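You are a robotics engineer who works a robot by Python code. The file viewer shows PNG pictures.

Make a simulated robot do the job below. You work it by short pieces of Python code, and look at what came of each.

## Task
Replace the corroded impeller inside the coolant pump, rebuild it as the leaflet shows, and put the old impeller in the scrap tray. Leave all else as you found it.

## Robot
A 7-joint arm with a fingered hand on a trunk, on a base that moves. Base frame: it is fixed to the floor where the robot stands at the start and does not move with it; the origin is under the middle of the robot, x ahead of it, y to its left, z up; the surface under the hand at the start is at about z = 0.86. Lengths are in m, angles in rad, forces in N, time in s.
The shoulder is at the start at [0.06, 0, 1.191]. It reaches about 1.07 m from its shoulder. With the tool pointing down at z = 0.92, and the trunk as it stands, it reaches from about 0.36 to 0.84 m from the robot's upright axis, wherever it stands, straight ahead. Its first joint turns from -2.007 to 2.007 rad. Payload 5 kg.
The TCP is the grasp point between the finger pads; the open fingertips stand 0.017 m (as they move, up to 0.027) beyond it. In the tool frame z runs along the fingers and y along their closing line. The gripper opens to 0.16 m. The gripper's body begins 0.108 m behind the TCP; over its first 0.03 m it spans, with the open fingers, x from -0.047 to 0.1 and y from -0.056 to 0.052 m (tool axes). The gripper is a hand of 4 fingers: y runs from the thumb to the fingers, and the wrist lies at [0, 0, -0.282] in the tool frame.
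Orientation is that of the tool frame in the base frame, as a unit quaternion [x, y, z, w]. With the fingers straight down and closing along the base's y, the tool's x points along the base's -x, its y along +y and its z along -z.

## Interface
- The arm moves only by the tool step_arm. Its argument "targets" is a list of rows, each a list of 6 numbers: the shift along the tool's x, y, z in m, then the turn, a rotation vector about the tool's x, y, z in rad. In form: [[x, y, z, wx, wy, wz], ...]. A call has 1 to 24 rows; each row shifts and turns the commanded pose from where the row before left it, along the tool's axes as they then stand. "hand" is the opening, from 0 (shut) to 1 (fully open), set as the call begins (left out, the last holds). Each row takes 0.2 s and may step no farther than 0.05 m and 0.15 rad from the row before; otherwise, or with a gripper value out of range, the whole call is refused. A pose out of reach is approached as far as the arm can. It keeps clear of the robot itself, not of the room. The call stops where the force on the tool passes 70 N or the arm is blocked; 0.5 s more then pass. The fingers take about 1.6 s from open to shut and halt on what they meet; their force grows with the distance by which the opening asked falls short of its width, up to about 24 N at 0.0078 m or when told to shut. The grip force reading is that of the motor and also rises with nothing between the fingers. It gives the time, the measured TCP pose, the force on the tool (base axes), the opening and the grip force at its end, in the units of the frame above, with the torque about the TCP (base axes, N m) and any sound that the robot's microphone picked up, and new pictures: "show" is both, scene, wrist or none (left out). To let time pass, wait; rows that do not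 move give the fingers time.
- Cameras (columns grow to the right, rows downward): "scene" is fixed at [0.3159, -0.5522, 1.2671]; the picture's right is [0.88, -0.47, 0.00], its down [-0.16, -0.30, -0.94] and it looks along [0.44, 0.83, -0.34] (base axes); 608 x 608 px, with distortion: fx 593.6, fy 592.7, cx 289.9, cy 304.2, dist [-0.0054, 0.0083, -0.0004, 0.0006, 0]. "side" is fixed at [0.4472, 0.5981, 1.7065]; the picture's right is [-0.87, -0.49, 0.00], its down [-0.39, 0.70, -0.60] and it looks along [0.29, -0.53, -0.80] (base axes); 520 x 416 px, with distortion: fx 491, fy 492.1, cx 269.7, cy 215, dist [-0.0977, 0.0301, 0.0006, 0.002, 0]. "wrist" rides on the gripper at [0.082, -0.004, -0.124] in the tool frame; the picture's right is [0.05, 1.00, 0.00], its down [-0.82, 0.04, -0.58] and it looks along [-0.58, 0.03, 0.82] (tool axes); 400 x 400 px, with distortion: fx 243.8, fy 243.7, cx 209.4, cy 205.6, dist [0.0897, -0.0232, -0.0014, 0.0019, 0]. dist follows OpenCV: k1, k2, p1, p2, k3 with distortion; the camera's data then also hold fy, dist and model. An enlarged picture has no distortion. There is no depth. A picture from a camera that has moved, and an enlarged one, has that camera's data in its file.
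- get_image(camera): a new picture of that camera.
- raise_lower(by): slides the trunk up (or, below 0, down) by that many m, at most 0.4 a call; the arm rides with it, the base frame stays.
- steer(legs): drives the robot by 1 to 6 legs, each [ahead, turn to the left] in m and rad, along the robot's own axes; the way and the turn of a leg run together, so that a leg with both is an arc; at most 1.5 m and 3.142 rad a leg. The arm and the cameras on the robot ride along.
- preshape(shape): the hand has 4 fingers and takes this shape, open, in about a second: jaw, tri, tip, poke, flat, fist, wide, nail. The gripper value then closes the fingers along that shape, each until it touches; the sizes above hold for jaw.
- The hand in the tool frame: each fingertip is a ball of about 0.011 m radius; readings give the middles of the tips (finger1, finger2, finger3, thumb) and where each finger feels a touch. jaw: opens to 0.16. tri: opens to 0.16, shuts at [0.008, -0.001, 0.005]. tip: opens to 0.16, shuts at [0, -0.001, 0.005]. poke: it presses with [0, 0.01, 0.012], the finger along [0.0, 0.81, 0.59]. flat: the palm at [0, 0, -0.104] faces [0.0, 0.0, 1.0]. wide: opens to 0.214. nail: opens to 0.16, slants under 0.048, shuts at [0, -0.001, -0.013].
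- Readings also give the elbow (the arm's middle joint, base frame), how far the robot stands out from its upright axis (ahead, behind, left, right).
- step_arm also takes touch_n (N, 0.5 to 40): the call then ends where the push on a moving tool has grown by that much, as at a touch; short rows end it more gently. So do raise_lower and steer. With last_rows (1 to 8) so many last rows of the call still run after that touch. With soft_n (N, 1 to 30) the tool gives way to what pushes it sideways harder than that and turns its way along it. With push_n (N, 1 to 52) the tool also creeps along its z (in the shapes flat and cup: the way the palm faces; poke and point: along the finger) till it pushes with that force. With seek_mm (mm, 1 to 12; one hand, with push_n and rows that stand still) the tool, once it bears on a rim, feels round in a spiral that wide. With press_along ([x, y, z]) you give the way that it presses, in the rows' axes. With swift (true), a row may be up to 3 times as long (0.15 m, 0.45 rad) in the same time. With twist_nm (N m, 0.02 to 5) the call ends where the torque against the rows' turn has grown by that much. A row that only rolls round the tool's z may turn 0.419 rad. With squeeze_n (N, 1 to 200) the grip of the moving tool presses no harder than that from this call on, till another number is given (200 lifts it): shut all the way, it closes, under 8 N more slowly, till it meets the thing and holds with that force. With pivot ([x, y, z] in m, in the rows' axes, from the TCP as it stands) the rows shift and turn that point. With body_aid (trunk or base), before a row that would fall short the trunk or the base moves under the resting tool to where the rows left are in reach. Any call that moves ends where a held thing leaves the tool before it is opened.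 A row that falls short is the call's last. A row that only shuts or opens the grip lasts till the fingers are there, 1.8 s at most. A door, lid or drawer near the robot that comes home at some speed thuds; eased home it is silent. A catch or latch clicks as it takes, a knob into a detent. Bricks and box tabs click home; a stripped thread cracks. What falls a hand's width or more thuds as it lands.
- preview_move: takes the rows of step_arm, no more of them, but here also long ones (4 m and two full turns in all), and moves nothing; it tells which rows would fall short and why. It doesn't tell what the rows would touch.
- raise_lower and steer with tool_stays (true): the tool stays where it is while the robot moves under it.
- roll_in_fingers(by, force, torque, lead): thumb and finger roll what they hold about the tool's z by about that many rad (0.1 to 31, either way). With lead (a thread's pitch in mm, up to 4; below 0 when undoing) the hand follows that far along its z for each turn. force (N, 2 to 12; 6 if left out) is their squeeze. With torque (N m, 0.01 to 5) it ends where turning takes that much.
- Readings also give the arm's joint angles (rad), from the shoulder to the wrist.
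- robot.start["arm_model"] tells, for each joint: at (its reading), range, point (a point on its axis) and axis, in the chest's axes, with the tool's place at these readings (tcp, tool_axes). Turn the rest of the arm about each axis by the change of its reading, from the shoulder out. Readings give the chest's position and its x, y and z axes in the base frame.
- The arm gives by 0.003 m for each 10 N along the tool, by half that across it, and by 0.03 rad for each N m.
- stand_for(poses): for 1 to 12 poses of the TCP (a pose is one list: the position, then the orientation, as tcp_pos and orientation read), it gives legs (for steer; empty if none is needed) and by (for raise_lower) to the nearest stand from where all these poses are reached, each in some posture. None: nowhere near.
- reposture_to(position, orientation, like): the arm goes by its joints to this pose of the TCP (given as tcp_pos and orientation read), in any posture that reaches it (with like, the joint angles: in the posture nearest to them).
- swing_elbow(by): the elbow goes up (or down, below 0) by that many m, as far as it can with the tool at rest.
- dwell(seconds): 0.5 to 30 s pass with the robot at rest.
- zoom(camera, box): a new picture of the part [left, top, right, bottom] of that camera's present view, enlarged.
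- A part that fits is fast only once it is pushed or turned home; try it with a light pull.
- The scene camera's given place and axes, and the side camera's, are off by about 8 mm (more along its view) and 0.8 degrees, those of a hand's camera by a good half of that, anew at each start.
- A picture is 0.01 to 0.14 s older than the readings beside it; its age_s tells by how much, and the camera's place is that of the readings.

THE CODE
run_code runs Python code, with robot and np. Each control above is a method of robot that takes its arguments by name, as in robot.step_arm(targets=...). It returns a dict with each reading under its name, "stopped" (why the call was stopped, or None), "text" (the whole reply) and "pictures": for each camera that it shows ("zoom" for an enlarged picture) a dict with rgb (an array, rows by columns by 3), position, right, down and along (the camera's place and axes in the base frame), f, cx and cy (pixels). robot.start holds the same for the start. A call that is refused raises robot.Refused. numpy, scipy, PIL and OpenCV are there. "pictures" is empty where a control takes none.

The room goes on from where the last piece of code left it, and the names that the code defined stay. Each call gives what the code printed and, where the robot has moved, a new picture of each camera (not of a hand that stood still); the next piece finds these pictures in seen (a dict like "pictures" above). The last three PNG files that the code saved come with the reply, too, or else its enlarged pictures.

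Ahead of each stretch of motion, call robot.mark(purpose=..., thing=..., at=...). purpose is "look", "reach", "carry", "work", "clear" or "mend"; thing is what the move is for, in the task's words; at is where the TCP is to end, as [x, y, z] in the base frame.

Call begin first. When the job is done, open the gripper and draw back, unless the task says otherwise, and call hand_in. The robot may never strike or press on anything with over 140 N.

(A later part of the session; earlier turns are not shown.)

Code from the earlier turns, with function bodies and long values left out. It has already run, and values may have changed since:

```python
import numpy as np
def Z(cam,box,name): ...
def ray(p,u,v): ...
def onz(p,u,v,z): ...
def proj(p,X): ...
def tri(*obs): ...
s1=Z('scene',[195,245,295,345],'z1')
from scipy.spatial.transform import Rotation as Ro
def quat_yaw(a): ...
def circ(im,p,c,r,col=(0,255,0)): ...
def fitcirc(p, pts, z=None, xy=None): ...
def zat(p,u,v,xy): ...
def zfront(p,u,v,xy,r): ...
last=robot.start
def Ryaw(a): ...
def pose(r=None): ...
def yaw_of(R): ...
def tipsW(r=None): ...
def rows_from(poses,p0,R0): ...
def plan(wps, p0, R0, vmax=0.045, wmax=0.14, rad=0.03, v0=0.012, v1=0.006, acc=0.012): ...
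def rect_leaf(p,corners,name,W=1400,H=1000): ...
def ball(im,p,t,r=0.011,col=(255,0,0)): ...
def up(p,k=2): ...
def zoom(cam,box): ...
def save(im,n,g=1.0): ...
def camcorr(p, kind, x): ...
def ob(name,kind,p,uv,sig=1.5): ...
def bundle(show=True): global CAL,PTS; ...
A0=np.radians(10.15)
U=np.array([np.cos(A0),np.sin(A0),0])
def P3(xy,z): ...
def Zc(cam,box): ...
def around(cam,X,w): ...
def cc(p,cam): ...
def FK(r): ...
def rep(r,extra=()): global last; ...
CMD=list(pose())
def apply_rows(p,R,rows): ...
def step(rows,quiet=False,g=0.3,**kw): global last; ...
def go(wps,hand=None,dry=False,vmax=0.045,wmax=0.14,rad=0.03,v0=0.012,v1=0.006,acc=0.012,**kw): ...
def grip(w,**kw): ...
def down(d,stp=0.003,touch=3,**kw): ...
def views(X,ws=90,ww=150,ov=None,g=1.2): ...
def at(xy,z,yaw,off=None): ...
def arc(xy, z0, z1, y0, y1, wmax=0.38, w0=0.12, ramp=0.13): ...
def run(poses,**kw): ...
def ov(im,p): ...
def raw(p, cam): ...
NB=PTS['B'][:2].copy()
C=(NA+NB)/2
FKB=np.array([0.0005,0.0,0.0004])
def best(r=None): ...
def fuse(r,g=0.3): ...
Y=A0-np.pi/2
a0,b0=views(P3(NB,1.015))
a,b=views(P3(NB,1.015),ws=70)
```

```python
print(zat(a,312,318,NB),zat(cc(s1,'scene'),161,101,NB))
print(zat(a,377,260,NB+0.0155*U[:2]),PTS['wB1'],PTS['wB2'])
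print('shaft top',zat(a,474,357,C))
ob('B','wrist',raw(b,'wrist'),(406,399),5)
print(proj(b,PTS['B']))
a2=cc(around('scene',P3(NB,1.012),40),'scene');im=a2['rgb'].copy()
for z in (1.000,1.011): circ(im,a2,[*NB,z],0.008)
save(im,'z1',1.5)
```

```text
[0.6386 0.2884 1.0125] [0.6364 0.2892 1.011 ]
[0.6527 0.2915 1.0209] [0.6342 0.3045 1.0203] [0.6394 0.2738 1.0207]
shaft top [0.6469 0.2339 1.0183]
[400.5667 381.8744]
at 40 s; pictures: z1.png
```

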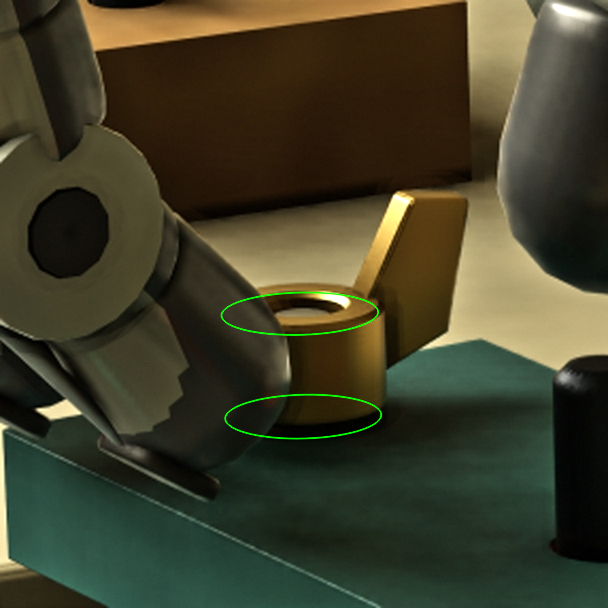

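```python
def still(n): return [[0]*6]*n
def ret_poses(xy,z0,z1,y0,y1,lift=1.041):
    ps=arc(xy,lift,lift,y0,y1,wmax=0.41,w0=0.15,ramp=0.16)
    out=[]
    for i,(p,R) in enumerate(ps):
        f=min(1,(i+1)/3);q=p.copy();q[2]=z0+(max(lift,z0)-z0)*f;out.append((q,R))
    pe,Re=out[-1]
    for f in (0.5,0.87,1.0):
        q=pe.copy();q[2]=pe[2]+(z1-pe[2])*f;out.append((q,Re))
    return out
YS,YE=np.radians(-138),np.radians(222)
print(robot.preview_move(targets=rows_from(arc(NB,1.023,1.023,np.radians(190),YE),*CMD))['text'])
print(robot.preview_move(targets=rows_from(arc(NB,1.023,1.023,np.radians(190),YS),*CMD))['text'])
def nut_h(xy,show=True):
    a2=cc(around('scene',P3(xy,1.015),50),'scene');im=a2['rgb'].copy()
    for z in (1.011,1.016,1.021): circ(im,a2,[*xy,z],0.008)
    if show: save(im,'z3',1.5)
    return a2
zB=1.0225
r=run(ret_poses(NB,CMD[0][2],zB,np.radians(190),np.radians(8)))
a,b=views(P3(NB,1.015))
```

```text
every row is in reach
fingertips at the last pose, as now bent (base frame): [[0.632, 0.244, 1.017], [0.611, 0.266, 1.016], [0.591, 0.288, 1.017], [0.664, 0.313, 1.02]]
every row is in reach
fingertips at the last pose, as now bent (base frame): [[0.632, 0.244, 1.017], [0.611, 0.266, 1.016], [0.591, 0.288, 1.017], [0.664, 0.313, 1.02]]
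Traceback (most recent call last):
  File "code27", line 20, in <module>
    r=run(ret_poses(NB,CMD[0][2],zB,np.radians(190),np.radians(8)))
  File "code21", line 15, in run
    r=step(rows[:k],**kw);rows=rows[k:]
  File "code19", line 16, in step
    r=robot.step_arm(targets=rows,**kw)
Refused: row 1 steps farther than a row can; nothing moved
at 40 s; pictures: scene, wrist, side
```

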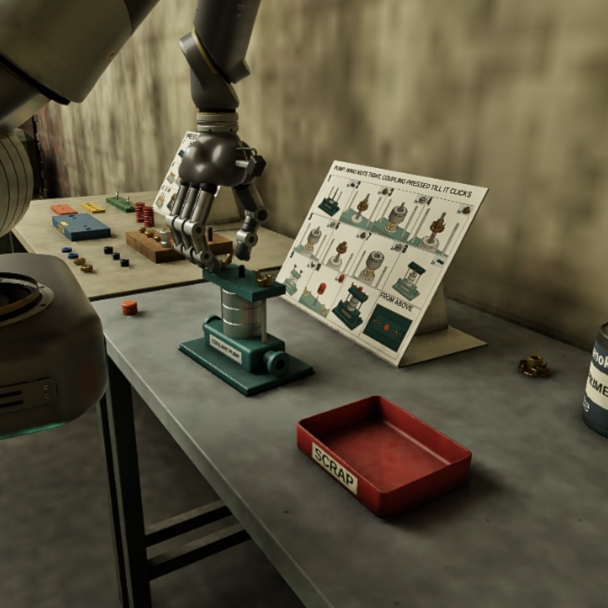

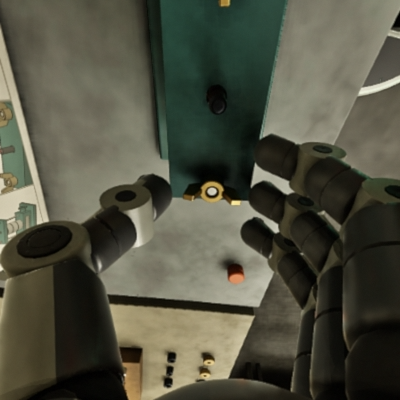

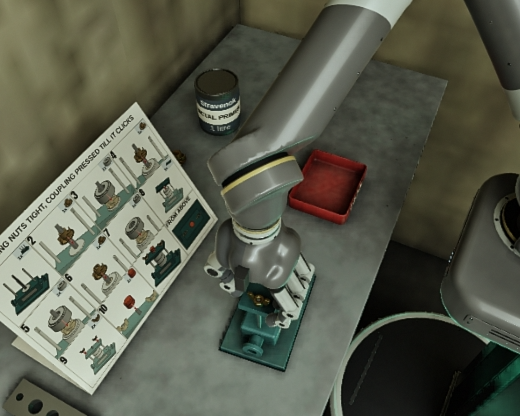

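```python
def arc(xy,z0,z1,y0,y1,wmax=0.40,w0=0.12,ramp=0.13,first=0.13):
    sg=np.sign(y1-y0);T0=abs(y1-y0);first=min(first,T0/2);T=T0-first
    s=np.linspace(0,T,400);sm=0.5*(s[1:]+s[:-1])
    v=np.minimum(wmax,np.minimum(np.sqrt((w0+0.08)**2+2*ramp*wmax*sm),np.sqrt(w0**2+2*ramp*wmax*(T-sm))))
    tt=np.r_[0,np.cumsum(np.diff(s)/v)];N=int(np.ceil(tt[-1]));f=(first+np.interp(np.linspace(0,tt[-1],N+1),tt,s))/T0
    return [at(xy,z0+(z1-z0)*k,y0+(y1-y0)*k) for k in f]
def ret_poses(xy,z0,z1,y0,y1,lift=1.041):
    ps=arc(xy,lift,lift,y0,y1,wmax=0.41,w0=0.15,ramp=0.16)
    out=[]
    for i,(p,R) in enumerate(ps):
        f=min(1,(i+1)/3);q=p.copy();q[2]=z0+(max(lift,z0)-z0)*f;out.append((q,R))
    pe,Re=out[-1]
    for f in (0.5,0.87,1.0):
        q=pe.copy();q[2]=pe[2]+(z1-pe[2])*f;out.append((q,Re))
    return out
y_now=yaw_of(CMD[1])%(2*np.pi)
ps=ret_poses(NB,CMD[0][2],zB,y_now,np.radians(8))
print(np.array(rows_from(ps,*CMD)))
r=run(ps)
a,b=views(P3(NB,1.015))
```

```text
[[-0.0006  0.001  -0.0061 -0.0001 -0.0001  0.13  ]
 [-0.0003 -0.     -0.0061 -0.     -0.      0.2421]
 [-0.0004 -0.0001 -0.0061  0.      0.      0.2987]
 [-0.0005 -0.0001  0.      0.      0.      0.3553]
 [-0.0005 -0.0001  0.      0.      0.      0.381 ]
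 [-0.0005 -0.0001  0.      0.      0.      0.381 ]
 [-0.0005 -0.0001  0.      0.      0.      0.379 ]
 [-0.0004 -0.0001  0.      0.      0.      0.3377]
 [-0.0004 -0.0001  0.      0.      0.      0.281 ]
 [-0.0003 -0.      0.      0.      0.      0.2244]
 [-0.0002 -0.      0.      0.      0.      0.1677]
 [ 0.      0.      0.0092  0.      0.      0.    ]
 [ 0.      0.      0.0068  0.      0.      0.    ]
 [ 0.      0.      0.0024  0.      0.      0.    ]]
Traceback (most recent call last):
  File "code28", line 19, in <module>
    r=run(ps)
  File "code21", line 15, in run
    r=step(rows[:k],**kw);rows=rows[k:]
  File "code19", line 16, in step
    r=robot.step_arm(targets=rows,**kw)
Refused: row 2 steps farther than a row can; nothing moved
at 40 s; pictures: scene, wrist, side
```

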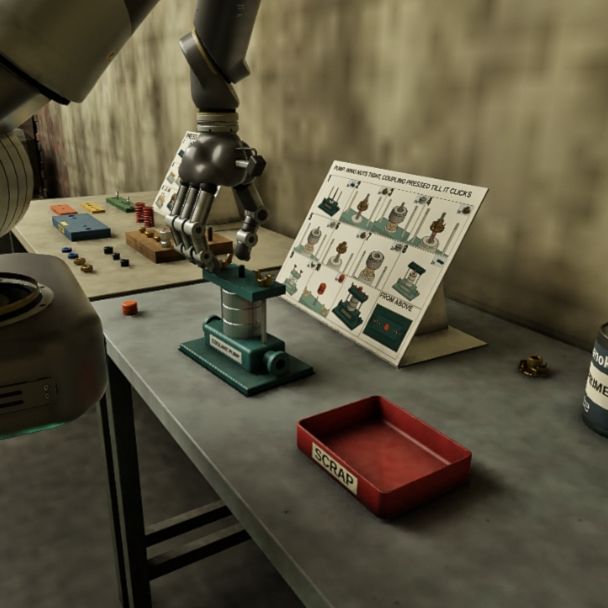

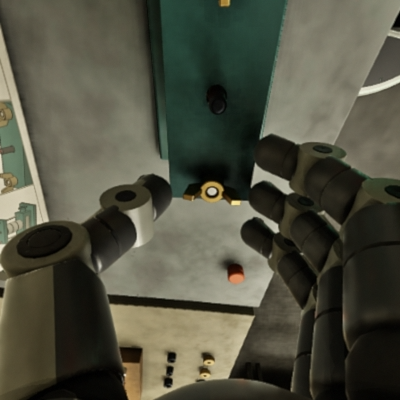

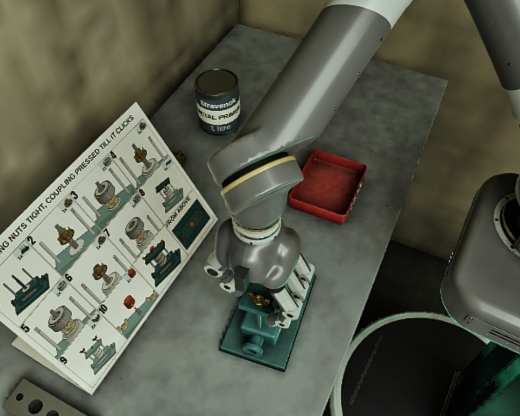

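```python
def ret_poses(xy,z0,z1,y0,y1,lift=1.041):
    sg=np.sign(y1-y0);lift=max(lift,z0)
    out=[at(xy,z0+(lift-z0)*0.45,y0+sg*0.06)]
    out+=arc(xy,lift,lift,y0+sg*0.06,y1,wmax=0.41,w0=0.15,ramp=0.16,first=0.14)
    for f in (0.5,0.87,1.0): out.append(at(xy,lift+(z1-lift)*f,y1))
    return out
r=run(ret_poses(NB,CMD[0][2],zB,y_now,np.radians(8)))
a,b=views(P3(NB,1.015))
```

```text
t 43.4 p [0.6393 0.2901 1.023 ] fk-p [-1.1 -0.9 -0.4] yaw 8.0 z [0.0026 0.003 ] F [0.1, -0.5, -0.1] M [0.05, 0.03, -0.03] gap 0.0471 gf 0.0
    fingertips: [[0.0299, 0.0333, 0.0058], [0.0006, 0.0344, 0.007], [-0.0309, 0.0338, 0.0064], [-0.0001, -0.0365, 0.0031]]
    joint angles: [0.03, 0.386, 0.833, 2.072, -0.644, 0.977, 0.627]
    joints allow a turn about the tool's z of: [2.618, -4.014]
    meas-cmd mm [1.2 0.9 0.5]
at 43 s; pictures: scene, wrist, side, z1.png, z2.png
```

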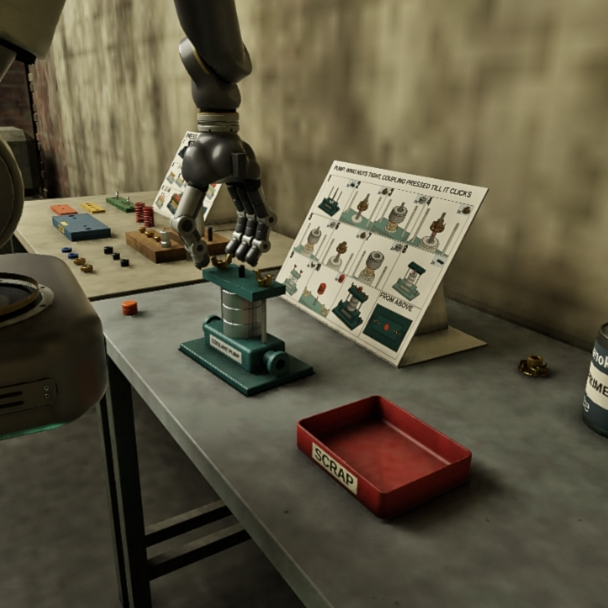

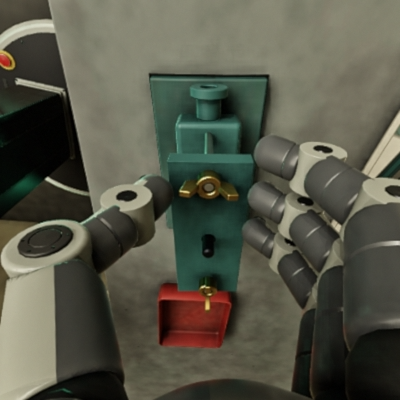

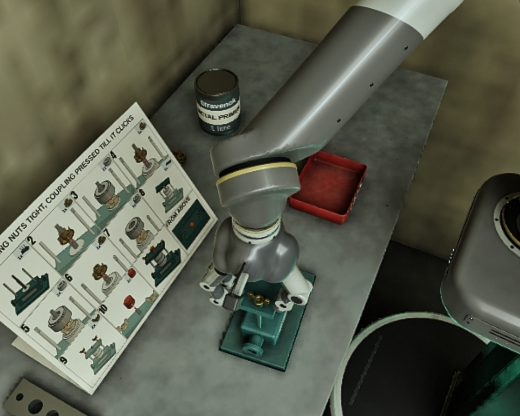

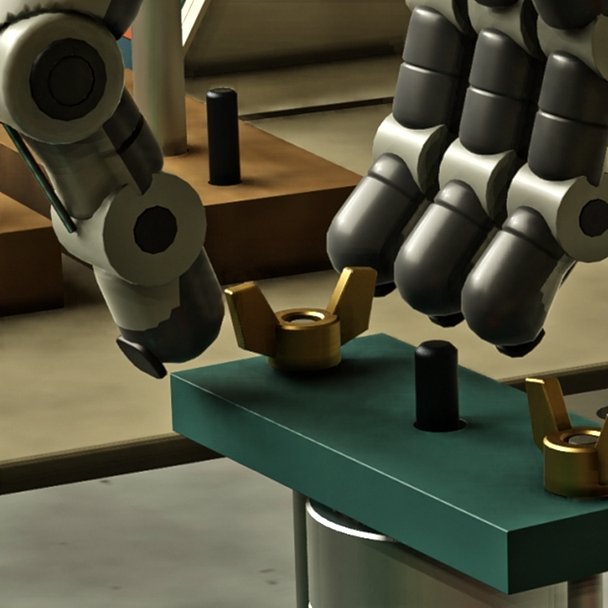

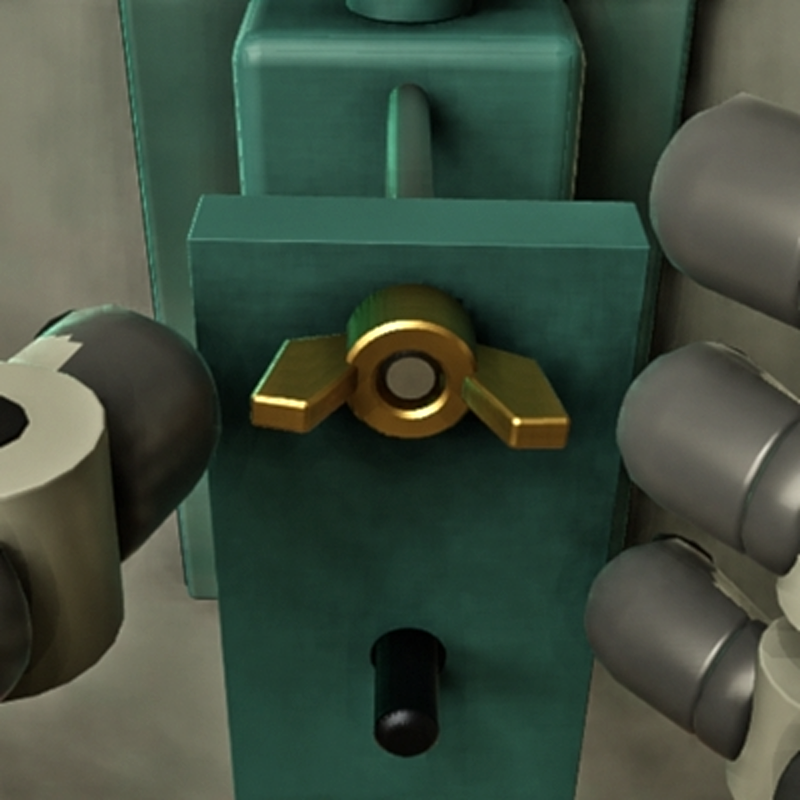

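```python
def rawb(p):
    q=raw(p,'wrist');q['position']=q['position']+best()-np.array(last['tcp_pos']);return q
br=rawb(b)
for nm,uv in dict(B=(410,379),cf=(649,247),cl=(188,240)).items(): ob(nm,'wrist',br,uv,5)
bundle()
def stud_tool(p,uv,z):
    X=onz(p,*uv,z);pm,Rm=pose();return Rm.inv().apply(X-pm)
```

```text
cost 18.343898962383566 129
scene [-0.0028  0.0025  0.0034  0.0012  0.0008 -0.0082]
side [ 0.0001 -0.0002  0.0074 -0.0004  0.0027  0.001 ]
wrist [-0.0008 -0.0011 -0.0042 -0.0005  0.0002  0.0046]
A [0.6563 0.1795 1.011 ] [0.0005 0.0007 0.0016] [('sc', [0.0, -0.8]), ('si', [0.2, 0.4]), ('wr', [0.3, 1.0])]
B [0.6366 0.2896 1.0111] [0.0003 0.0004 0.0016] [('sc', [1.4, -0.4]), ('si', [0.6, 0.6]), ('wr', [-0.6, -1.9]), ('wr', [-0.1, -0.3]), ('wr', [-2.4, -9.6]), ('wr', [-1.2, 1.0])]
cf [0.6628 0.3079 1.    ] [0.0004 0.0005 0.0016] [('si', [-0.6, -3.8]), ('wr', [1.0, 0.8]), ('wr', [-5.5, 3.1]), ('wr', [-5.9, -4.2])]
cl [0.6062 0.2978 1.    ] [0.0005 0.0005 0.0016] [('sc', [0.3, -0.1]), ('si', [0.3, -1.7]), ('wr', [2.8, -1.8]), ('wr', [3.1, 4.2]), ('wr', [-9.3, -1.7])]
cn [0.6306 0.1605 1.    ] [0.0006 0.0008 0.0015] [('sc', [-0.4, 0.6]), ('si', [0.5, -0.6]), ('wr', [1.8, -1.2])]
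coup [0.6467 0.2345 1.0282] [0.0005 0.0009 0.0016] [('sc', [-0.7, 0.0]), ('si', [-0.1, 3.4]), ('wr', [1.1, 5.7])]
cr [0.6875 0.1709 1.0001] [0.0005 0.0007 0.0016] [('sc', [0.5, 0.4]), ('si', [0.4, 0.1]), ('wr', [0.2, -1.0])]
f2a [0.6833 0.2407 1.0605] [0.0006 0.0006 0.0014] [('sc', [1.4, 0.3]), ('wr', [0.2, 0.2])]
m1 [0.6052 0.1224 0.862 ] [0.0009 0.0013 0.0018] [('sc', [-0.3, 0.1]), ('si', [-0.4, -0.4])]
m2 [0.568  0.3237 0.862 ] [0.0009 0.0013 0.0018] [('sc', [0.3, 0.1]), ('si', [0.3, 0.4])]
sp [1.0263 0.0012 0.8848] [0.0015 0.0015 0.0022] [('sc', [0.2, -0.1]), ('si', [-0.1, 0.2]), ('wr', [0.2, 0.3]), ('wr', [-0.1, -0.7])]
spot [1.1158 0.017  0.8619] [0.0031 0.0023 0.0019] [('sc', [-0.5, -0.4]), ('wr', [-0.9, 0.4])]
wA1 [0.6535 0.1944 1.0205] [0.0005 0.0007 0.0016] [('sc', [-0.1, 0.1]), ('si', [-0.3, 0.0]), ('wr', [-0.8, 0.7])]
wA2 [0.6592 0.1643 1.0211] [0.0006 0.0008 0.0016] [('sc', [-0.6, 0.3]), ('si', [-0.2, 0.1]), ('wr', [1.5, 3.1])]
wB1 [0.634  0.3049 1.0204] [0.0005 0.0008 0.0016] [('sc', [-1.0, -0.3]), ('si', [-1.2, 1.0]), ('wr', [-0.5, 9.3])]
wB2 [0.6392 0.2742 1.0208] [0.0005 0.0006 0.0016] [('sc', [0.2, 0.1]), ('si', [0.3, -0.4]), ('wr', [0.4, -1.8])]
at 43 s; pictures: none, as the robot has not moved
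```

```python
NB=np.array([0.6365,0.2901]);NA=np.array([0.6563,0.1798]);C=(NA+NB)/2
CMD[0][:2]=[0.6387,0.2896]
LEAD=0.0014
def meanF(r):
    for l in r['text'].split('\n'):
        if l.startswith('mean force'): return np.array(eval(l.split(':',1)[1]))
    return np.array(r['ft_force'])
def close_on(pose_,w=0.012,sq=14,n=6):
    rows=rows_from([pose_],*CMD)+still(n)
    return step(rows,hand=w/0.16,squeeze_n=sq,g=0)
r=close_on(at(NB,zB,np.radians(8)))
z1_=zB+LEAD*214/360+0.0015
r=step(rows_from(arc(NB,zB,z1_,np.radians(8),YE),*CMD)+still(3),twist_nm=0.6,g=0)
a,b=views(P3(NB,1.015));nut_h(NB)
```

```text
t 45.0 p [0.6363 0.2894 1.0226] fk-p [-0.3  0.4 -0.1] yaw 8.0 z [0.0026 0.003 ] F [-3.2, -1.6, -0.8] M [0.02, -0.06, -0.03] gap 0.0253 gf 13.2
    mean force: [-1.93, -1.27, 0.14]
    fingertips: [[0.0294, 0.0148, 0.0036], [0.0, 0.0267, 0.0068], [-0.03, 0.0125, 0.0037], [0.0002, -0.0285, 0.0034]]
    touch: [-, [0.0005, 0.0185, 0.006], -, [-0.0002, -0.0184, 0.0032]]
    joint angles: [0.026, 0.384, 0.833, 2.075, -0.644, 0.976, 0.632]
    joints allow a turn about the tool's z of: [2.618, -4.014]
    meas-cmd mm [-1.5 -0.9  0.1]
t 48.3 p [0.6373 0.2911 1.025 ] fk-p [ 0.4 -0.8 -0.9] yaw -138.2 z [0.0045 0.0002] F [3.9, 3.1, -1.7] M [-0.03, 0.04, -0.02] gap 0.0245 gf 14.4
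    mean force: [3.14, 2.76, -1.24]
    fingertips: [[0.0294, 0.0148, 0.0036], [0.0, 0.0268, 0.0081], [-0.03, 0.0125, 0.0037], [0.0002, -0.0285, 0.0034]]
    touch: [-, [-0.0003, 0.0183, 0.0063], -, [0.0002, -0.0178, 0.0041]]
    joint angles: [0.374, 0.756, 1.375, 2.073, -1.225, 1.274, -2.789]
    joints allow a turn about the tool's z of: [6.283, -0.175]
    meas-cmd mm [1.8 1.9 0.2]
at 48 s; pictures: scene, wrist, side, z1.png, z2.png, z3.png
```

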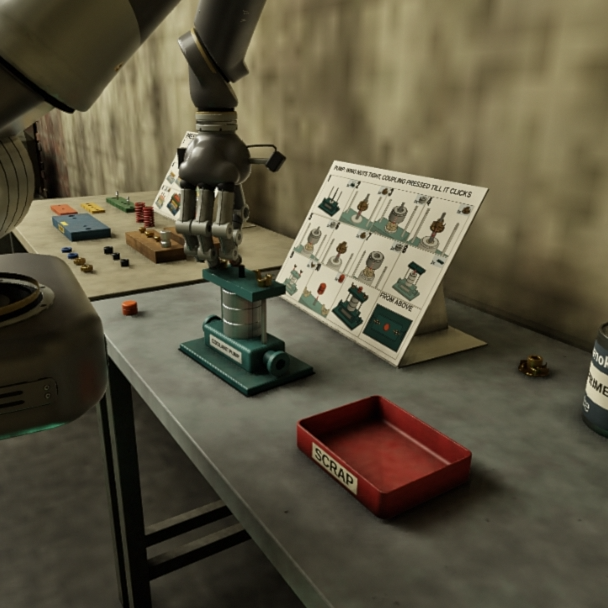

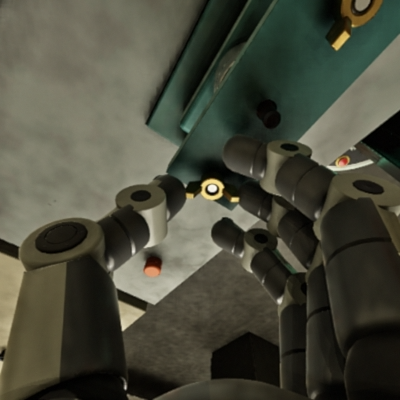

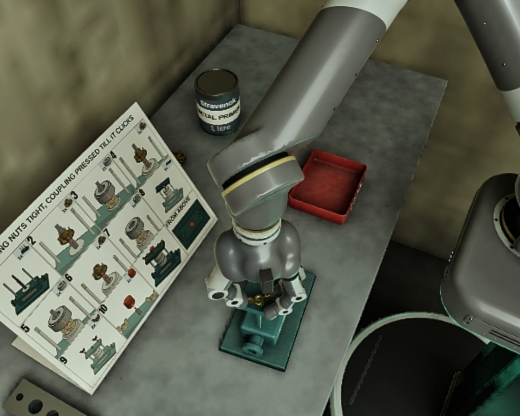

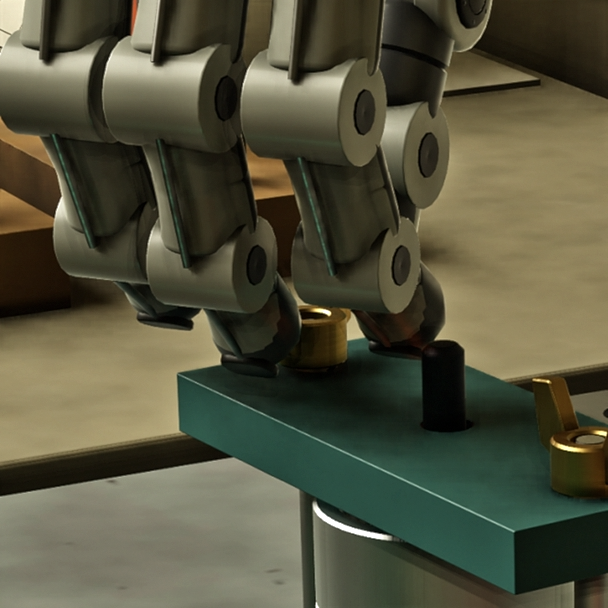

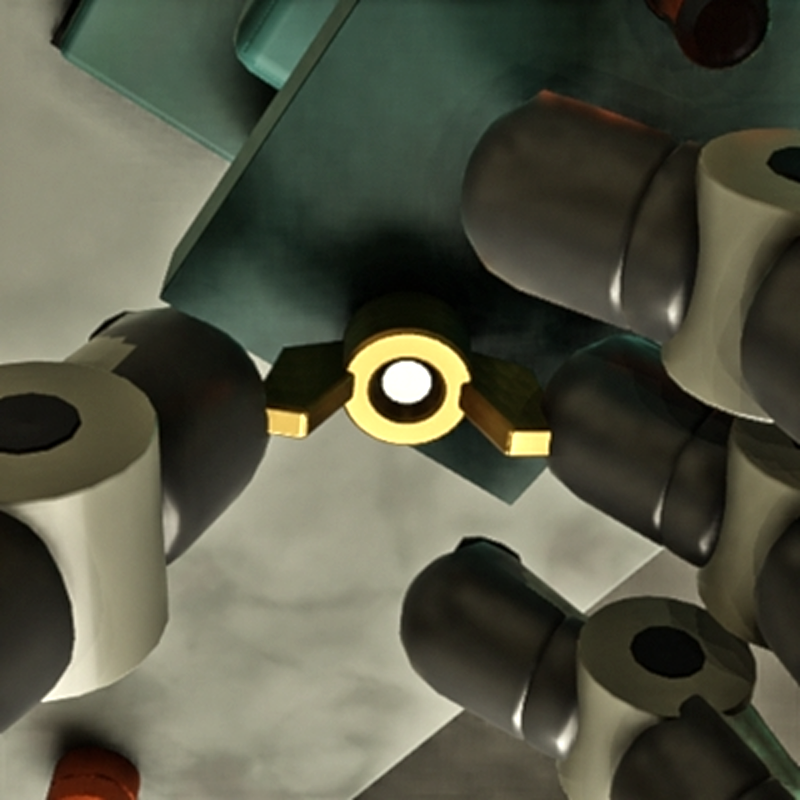

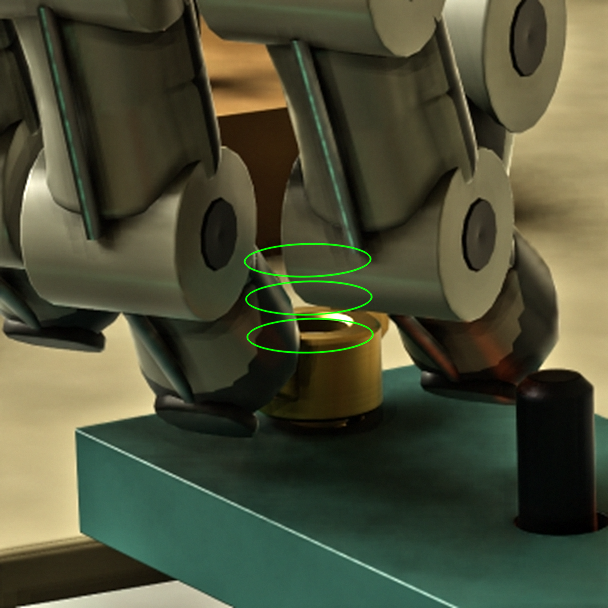

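```python
LEAD=0.00125;YOFF=0.0005
turnsB=(270+214)/360
def cycle_off(xy,turns,ys,ye,zb=1.0215,pull=0.0025):
    z=zb+LEAD*turns
    step(rows_from([at(xy,z+0.0005,ye)],*CMD)+still(2),hand=0.047/0.16,quiet=True,g=0.2)
    r=run(ret_poses(xy,z,z,ye,ys),quiet=True,g=0.3)
    print('at start: meas-target',np.round((best()-at(xy,z,ys)[0])*1000,1),r['stopped'],[l for l in r['text'].split('\n') if l.startswith(('touch','heard','joint an','row'))])
    b=up(around('wrist',P3(xy,z-0.008),120));save(b['rgb'],'z0',1.2)
    if r['stopped']: return None
    step(rows_from([at(xy,z,ys)],*CMD)+still(5),hand=0.012/0.16,squeeze_n=14,g=0,quiet=True)
    dz=LEAD*(ye-ys)/(2*np.pi)
    ps=arc(xy,z,z+dz,ys,ye,wmax=0.41);n=len(ps)
    for k in range(4): ps[n-1-k][0][2]+=pull*(1-k/4)
    r=step(rows_from(ps,*CMD)+still(3),twist_nm=0.6,g=0)
    return turns+(ye-ys)/(2*np.pi)
print(len(arc(NB,0,0,YS,YE,wmax=0.41)),len(ret_poses(NB,1.02,1.02,YE,YS)))
turnsB=cycle_off(NB,turnsB,YS,YE)
b=up(around('wrist',P3(NB,1.015),120));save(b['rgb'],'z2',1.2);nut_h(NB);print(turnsB)
```

```text
19 22
at start: meas-target [ 0.4 -0.6 -0.9] None ['joint angles: [-0.34, 0.298, 0.401, 2.068, -0.41, 0.941, 2.997]']
t 60.0 p [0.6374 0.2906 1.0256] fk-p [ 0.2 -0.4 -1.3] yaw -138.2 z [-0.0008 -0.0018] F [4.3, 2.0, -7.5] M [-0.01, 0.05, -0.07] gap 0.0294 gf 13.5
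    mean force: [3.04, 2.44, -7.26]
    fingertips: [[0.0306, 0.0191, 0.0042], [0.0001, 0.0282, 0.0072], [-0.0295, 0.0175, 0.0046], [-0.0004, -0.0281, 0.0041]]
    touch: [-, [-0.0002, 0.0199, 0.0054], -, [-0.0006, -0.0178, 0.0038]]
    joint angles: [0.377, 0.778, 1.391, 2.066, -1.251, 1.306, -2.791]
    joints allow a turn about the tool's z of: [6.283, -0.175]
    meas-cmd mm [ 1.3  0.8 -1.3]
2.3444444444444446
at 60 s; pictures: scene, wrist, side, z0.png, z2.png, z3.png
```

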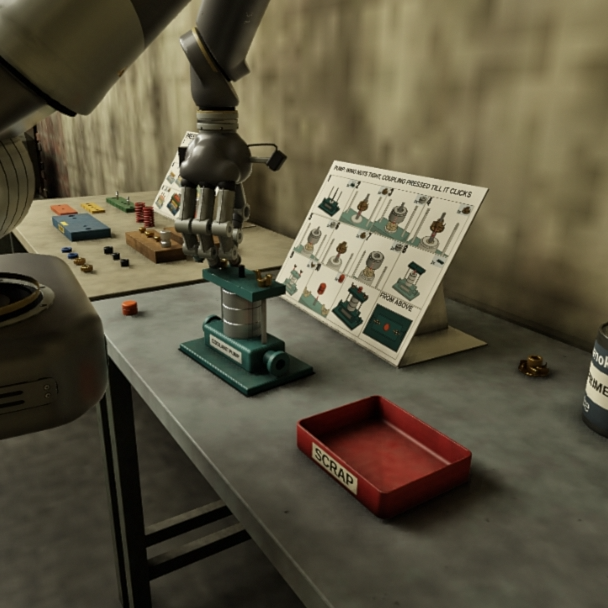

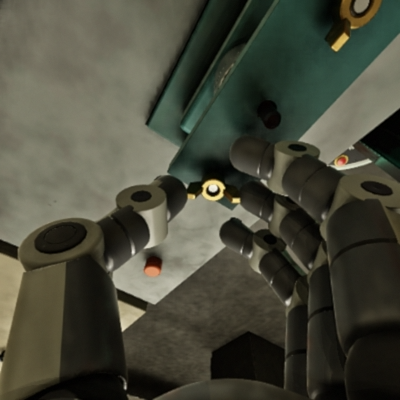

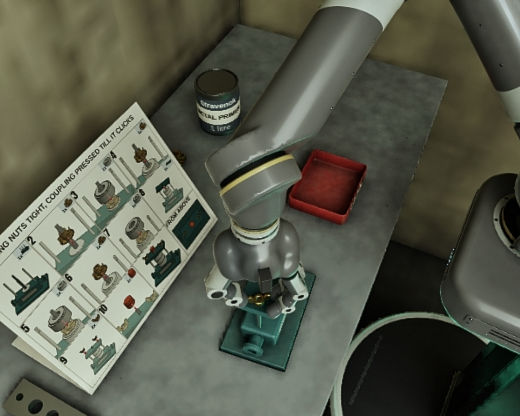

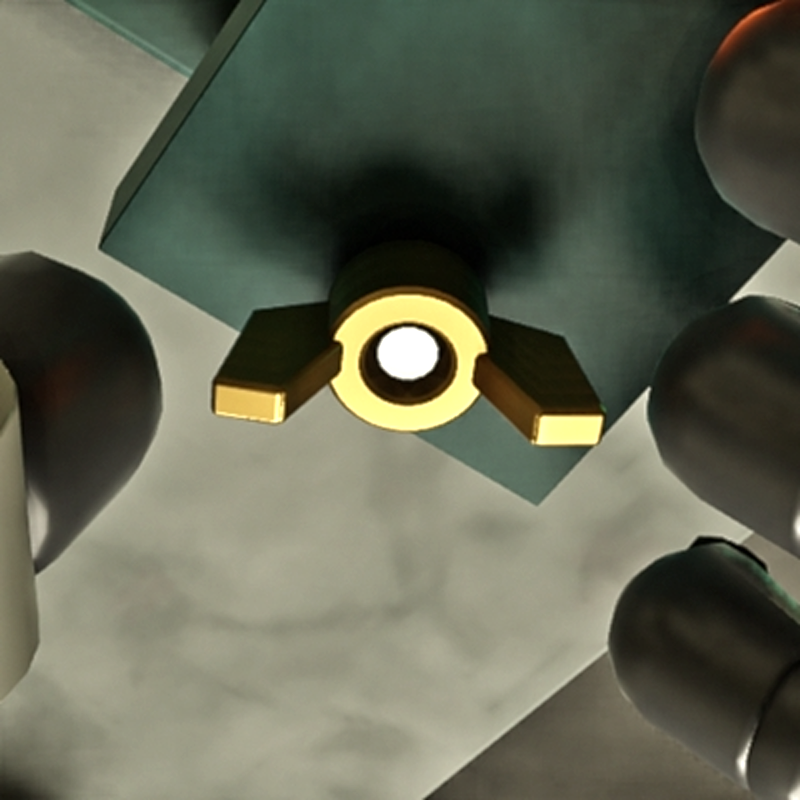

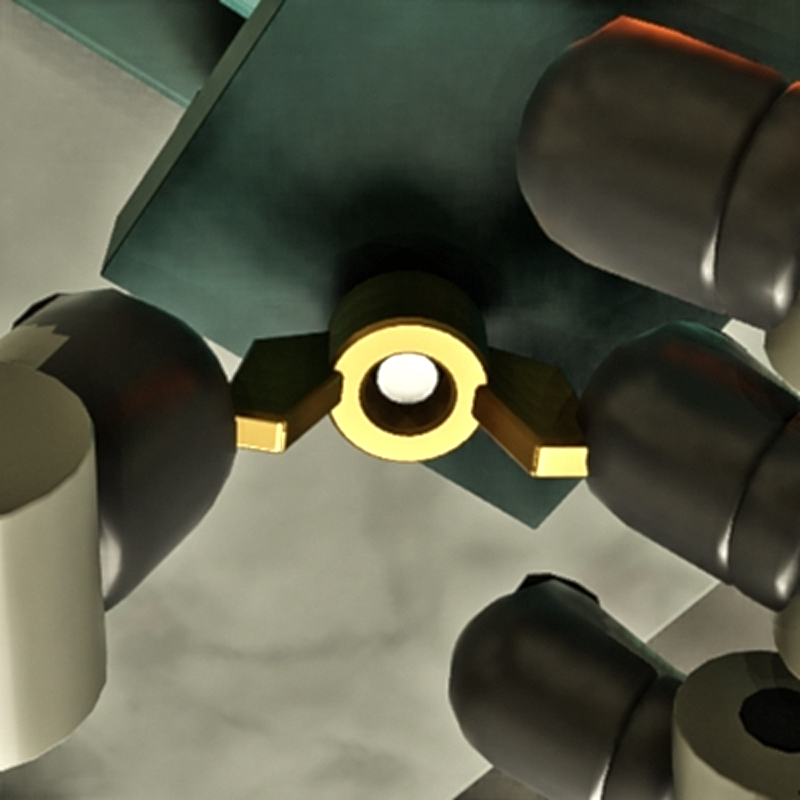

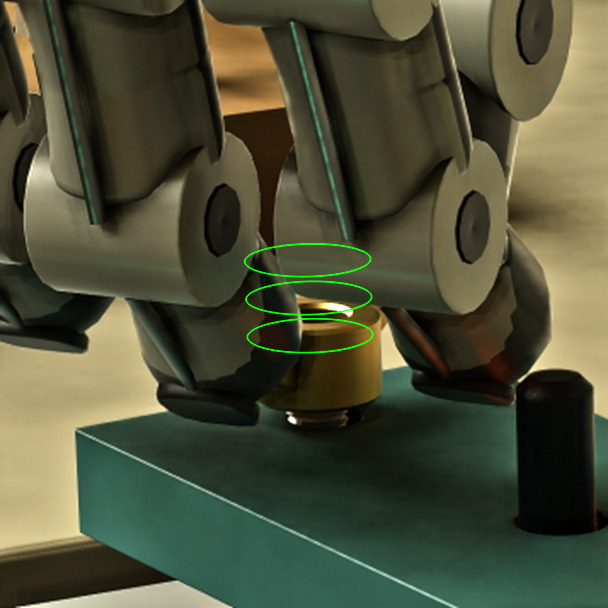

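```python
for i in range(2):
    turnsB=cycle_off(NB,turnsB,YS,YE);f=meanF(last);print('turns',turnsB,'pull',f)
    if turnsB is None or last['stopped'] or f[2]>-3: break
b=up(around('wrist',P3(NB,1.018),120));save(b['rgb'],'z2',1.2);nut_h(NB)
```

```text
at start: meas-target [-1.8  1.7 -0.5] None ['joint angles: [-0.33, 0.297, 0.424, 2.073, -0.426, 0.937, 3.021]']
t 71.8 p [0.6383 0.2917 1.0261] fk-p [-1.  -0.6  1.5] yaw -138.1 z [0.0035 0.0028] F [-0.7, 7.4, -4.8] M [0.08, 0.04, -0.03] gap 0.0274 gf 13.7
    mean force: [0.1, 7.52, -6.16]
    fingertips: [[0.0306, 0.017, 0.004], [0.0006, 0.0285, 0.0078], [-0.0296, 0.0173, 0.0045], [-0.0006, -0.0273, 0.0045]]
    touch: [-, [0.001, 0.0203, 0.0047], -, [0.0012, -0.0178, 0.0041]]
    joint angles: [0.38, 0.775, 1.395, 2.07, -1.246, 1.299, -2.789]
    joints allow a turn about the tool's z of: [6.283, -0.175]
    meas-cmd mm [ 2.2  1.9 -2.1]
turns 3.3444444444444446 pull [ 0.1   7.52 -6.16]
at start: meas-target [0.6 0.5 0.1] None ['joint angles: [-0.325, 0.295, 0.415, 2.07, -0.408, 0.939, 2.993]']
t 82.3 p [0.637  0.2907 1.0282] fk-p [-0.2 -0.7 -0.1] yaw 45.3 z [0.0026 0.0011] F [0.7, -2.6, 0.6] M [-0.03, 0.0, 0.03] gap 0.0114 gf 14.4
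    fingertips: [[0.0296, 0.0109, 0.0039], [0.0, 0.0128, 0.0038], [-0.0305, 0.0112, 0.0039], [-0.0001, -0.0094, -0.0001]]
    touch: [-, -, -, [0.0101, -0.0074, 0.0047]]
    joint angles: [0.176, 0.456, 1.026, 2.066, -0.785, 1.04, 0.066]
    joints allow a turn about the tool's z of: [3.316, -3.316]
    stopped in row 11: the held thing left the tool; the commanded pose is now the measured one
    meas-cmd mm [0.2 0.3 1.9]
turns 4.344444444444445 pull [ 0.7 -2.6  0.6]
at 82 s; pictures: scene, wrist, side, z0.png, z2.png, z3.png
```

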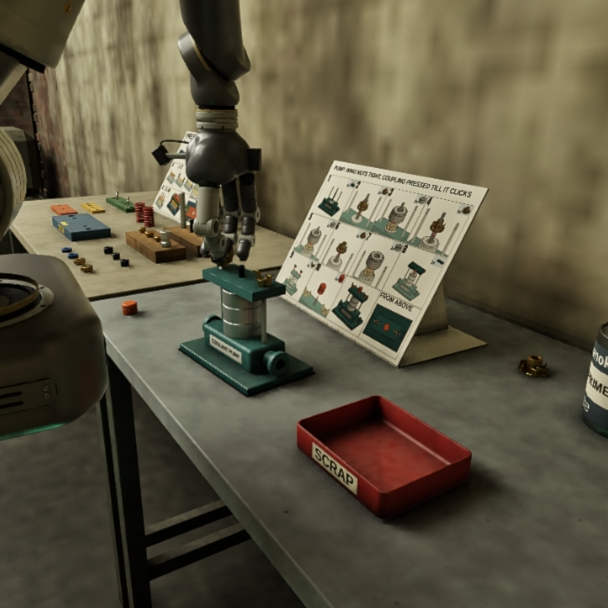

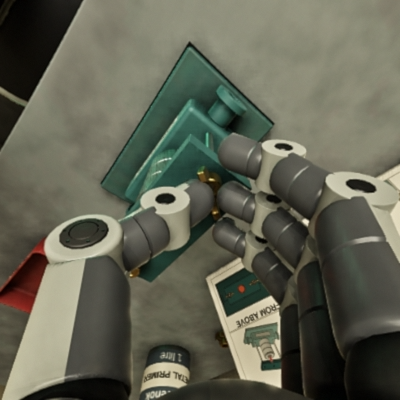

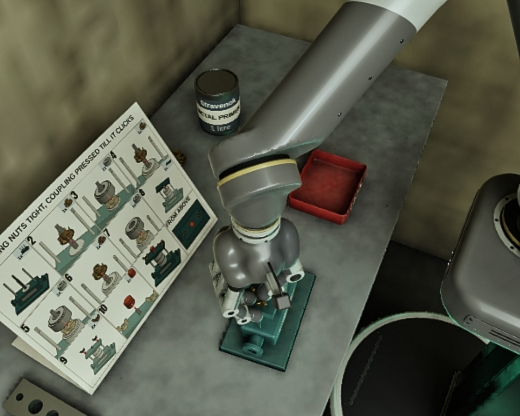

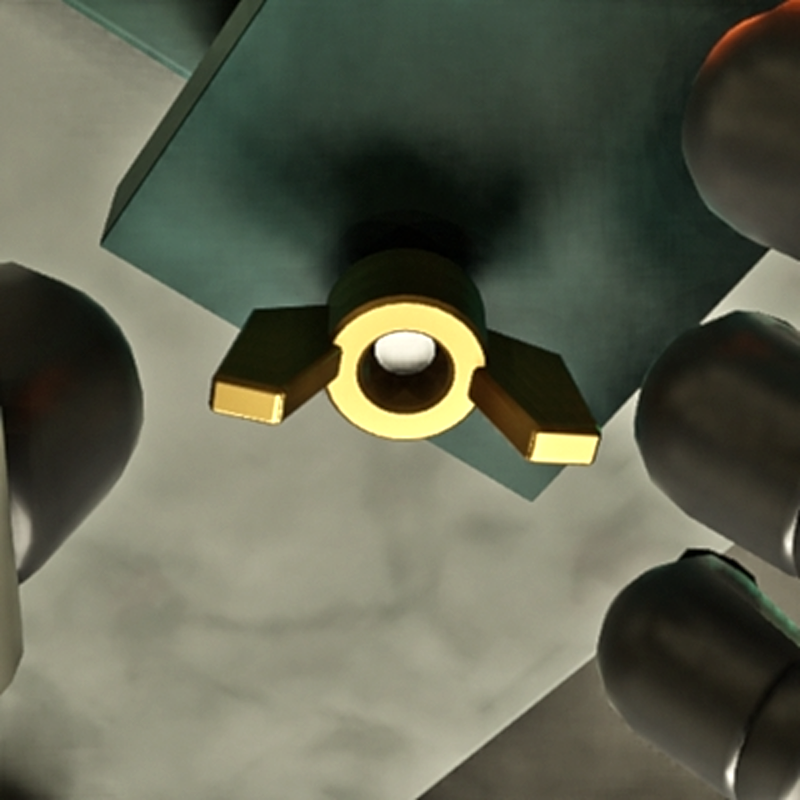

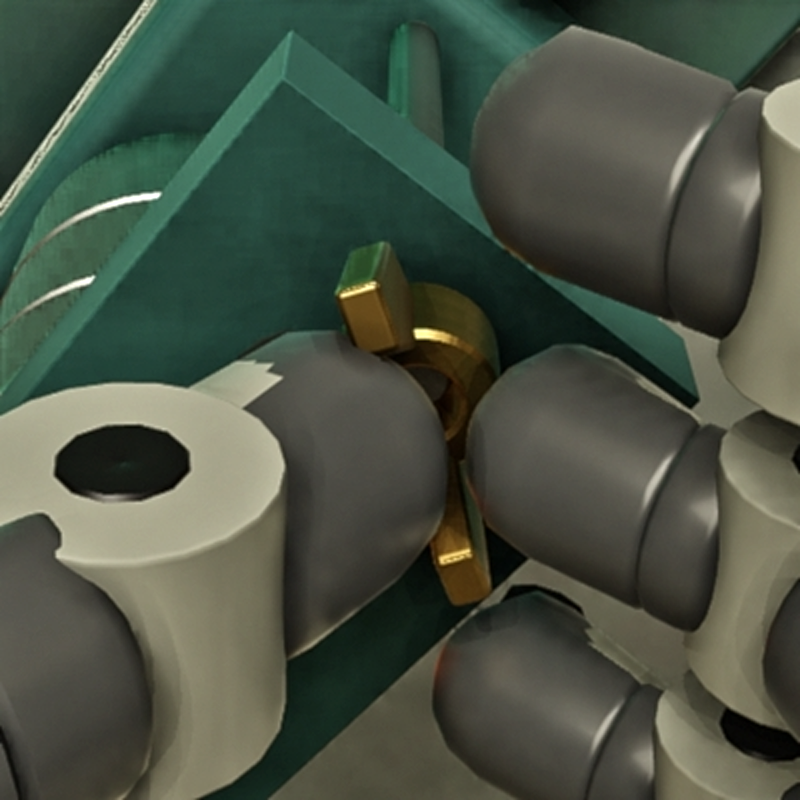

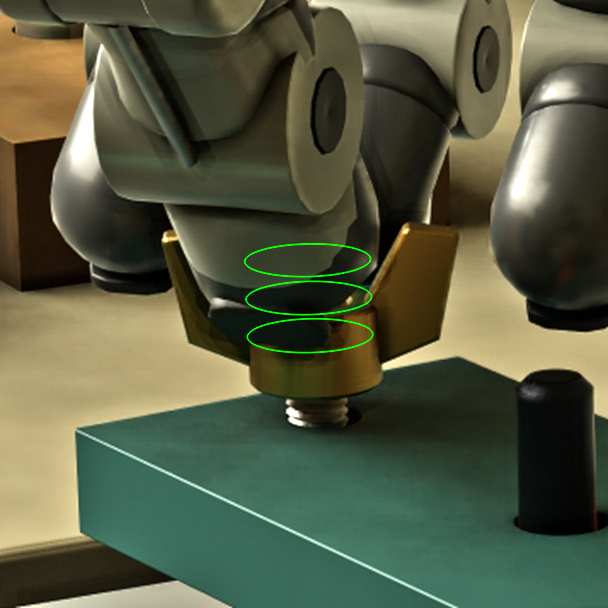

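```python
bb=cc(b,'wrist');zt=1.0205+0.0045
w1_,w2_=onz(bb,366,316,zt),onz(bb,462,580,zt);print(w1_,w2_,np.degrees(np.arctan2(*(w2_-w1_)[[1,0]])))
turnsB=3.344+(138-25)/360
robot.mark(purpose='mend',thing='wing nut',at=[*map(float,NB),1.021])
CMD[0]=best();y_now=yaw_of(CMD[1])
step(still(3),hand=0.047/0.16,g=0.3)
r=run(ret_poses(NB,CMD[0][2],1.0208,y_now,YS),g=0.4)
a,b=views(P3(NB,1.015),ww=120)
```

```text
[0.6245 0.2965 1.025 ] [0.6531 0.2831 1.025 ] -25.021778716559364
t 83.5 p [0.6372 0.2909 1.0279] fk-p [0.4 0.3 0. ] yaw 45.6 z [0.0015 0.0037] F [-0.9, 0.7, 0.0] M [0.0, -0.03, 0.01] gap 0.0472 gf 0.0
    mean force: [0.15, -0.2, 0.11]
    fingertips: [[0.0304, 0.0337, 0.0057], [0.0001, 0.0337, 0.0061], [-0.0299, 0.0326, 0.0058], [0.0002, -0.0373, 0.0031]]
    joint angles: [0.176, 0.456, 1.028, 2.066, -0.784, 1.038, 0.065]
    joints allow a turn about the tool's z of: [3.316, -3.316]
    meas-cmd mm [ 0.5  0.6 -0. ]
t 86.9 p [0.6362 0.2895 1.02  ] fk-p [-0.1  1.2  0.1] yaw -137.9 z [0.0006 0.0063] F [-0.1, -0.7, 0.0] M [0.0, 0.02, -0.01] gap 0.0472 gf 0.0
    fingertips: [[0.0304, 0.0337, 0.0057], [0.0001, 0.0337, 0.0061], [-0.0293, 0.034, 0.0061], [0.0002, -0.0373, 0.0031]]
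    joint angles: [-0.304, 0.305, 0.442, 2.079, -0.424, 0.922, 3.016]
    joints allow a turn about the tool's z of: [0.0, -6.283]
    meas-cmd mm [ 0.1 -0.3 -0.8]
at 87 s; pictures: scene, wrist, side, z1.png, z2.png
```

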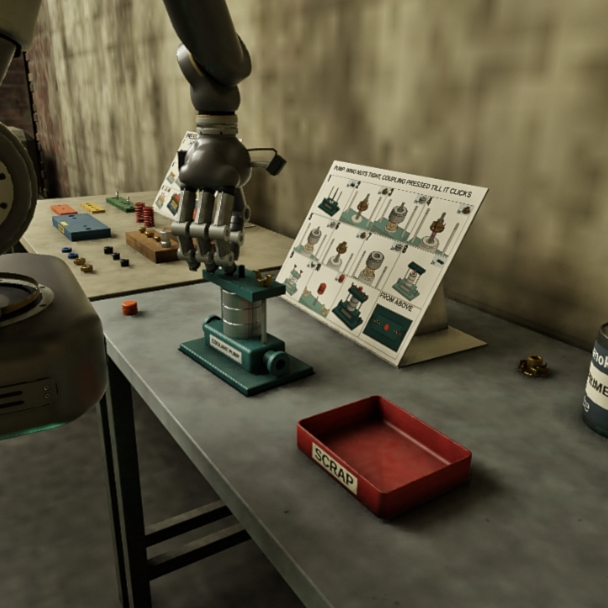

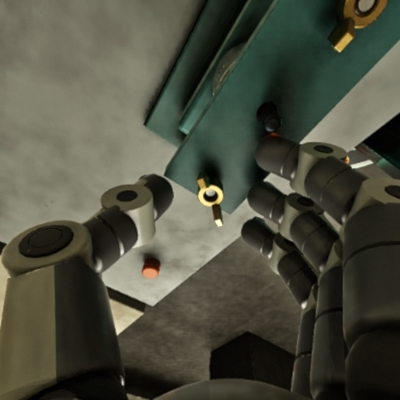

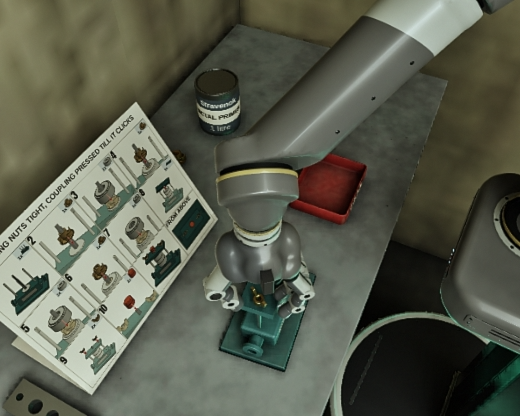

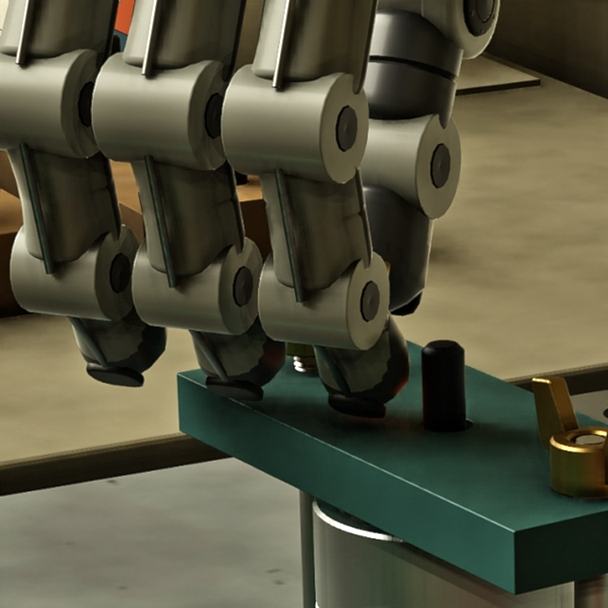

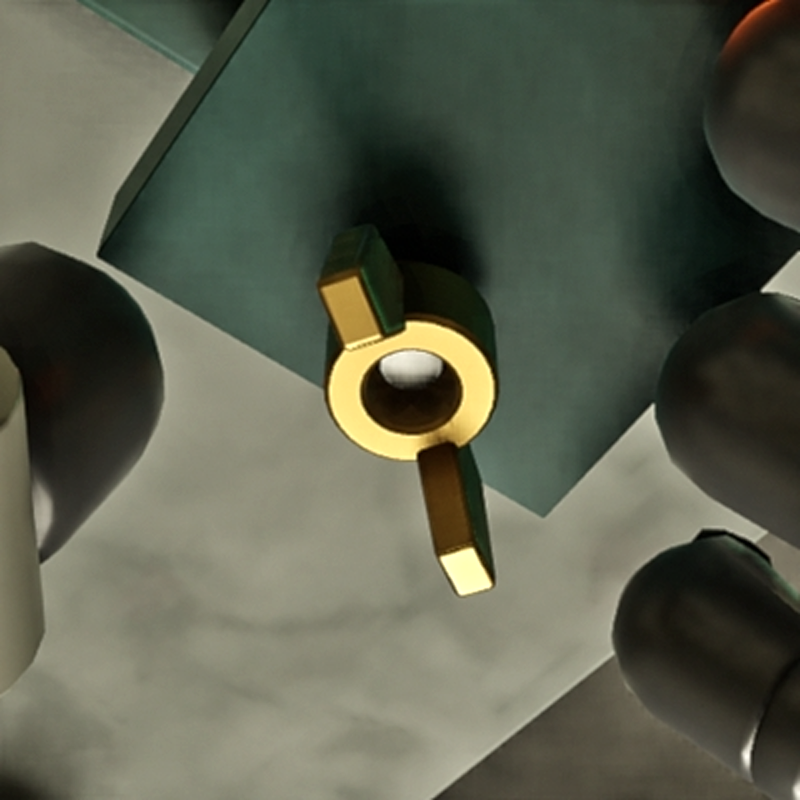

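```python
def stroke_off(xy,z,ys,ye,w=0.006,sq=16,pull=0.0025,nclose=7):
    r=step(rows_from([at(xy,z,ys)],*CMD)+still(nclose),hand=w/0.16,squeeze_n=sq,g=0)
    dz=LEAD*(ye-ys)/(2*np.pi)
    ps=arc(xy,z,z+dz,ys,ye,wmax=0.41);n=len(ps)
    for k in range(4): ps[n-1-k][0][2]+=pull*(1-k/4)
    return step(rows_from(ps,*CMD)+still(3),twist_nm=0.6,g=0)
robot.mark(purpose='work',thing='wing nut',at=[*map(float,NB),1.024])
YS,YE=np.radians(-137),np.radians(223)
r=stroke_off(NB,1.0208,YS,YE);turnsB+=1
b=up(around('wrist',P3(NB,1.018),120));save(b['rgb'],'z2',1.2);nut_h(NB);print(turnsB)
```

```text
t 88.8 p [0.639  0.2907 1.0198] fk-p [0.9 0.7 2. ] yaw -136.8 z [0.0042 0.0047] F [3.3, 2.4, 0.4] M [0.03, -0.03, 0.01] gap 0.01 gf 14.2
    mean force: [1.39, 1.39, 0.05]
    fingertips: [[0.0298, 0.0072, 0.0034], [-0.0006, 0.0182, 0.0071], [-0.0303, 0.0085, 0.0047], [0.0, -0.0148, 0.0026]]
    touch: [-, [0.0, 0.0099, 0.0071], -, [0.0, -0.0063, 0.0072]]
    joint angles: [-0.3, 0.305, 0.443, 2.073, -0.426, 0.923, 2.997]
    joints allow a turn about the tool's z of: [0.0, -6.283]
    meas-cmd mm [ 2.9  0.9 -1. ]
t 93.7 p [0.6366 0.289  1.0243] fk-p [1.1 1.  0.5] yaw -136.9 z [0.0042 0.0047] F [0.4, 0.3, -0.6] M [0.01, 0.02, 0.02] gap 0.007 gf 3.2
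    mean force: [0.67, 0.62, -0.11]
    fingertips: [[0.0305, 0.0116, 0.0051], [0.0009, 0.0157, 0.0074], [-0.0298, 0.0122, 0.0046], [0.0003, -0.0167, 0.0047]]
    touch: [-, [-0.0002, 0.0085, 0.0101], -, [0.0005, -0.008, 0.0106]]
    joint angles: [0.386, 0.787, 1.4, 2.075, -1.262, 1.302, -2.801]
    joints allow a turn about the tool's z of: [6.283, -0.175]
    meas-cmd mm [ 0.5 -0.8 -0.2]
4.6578888888888885
at 94 s; pictures: scene, wrist, side, z2.png, z3.png
```

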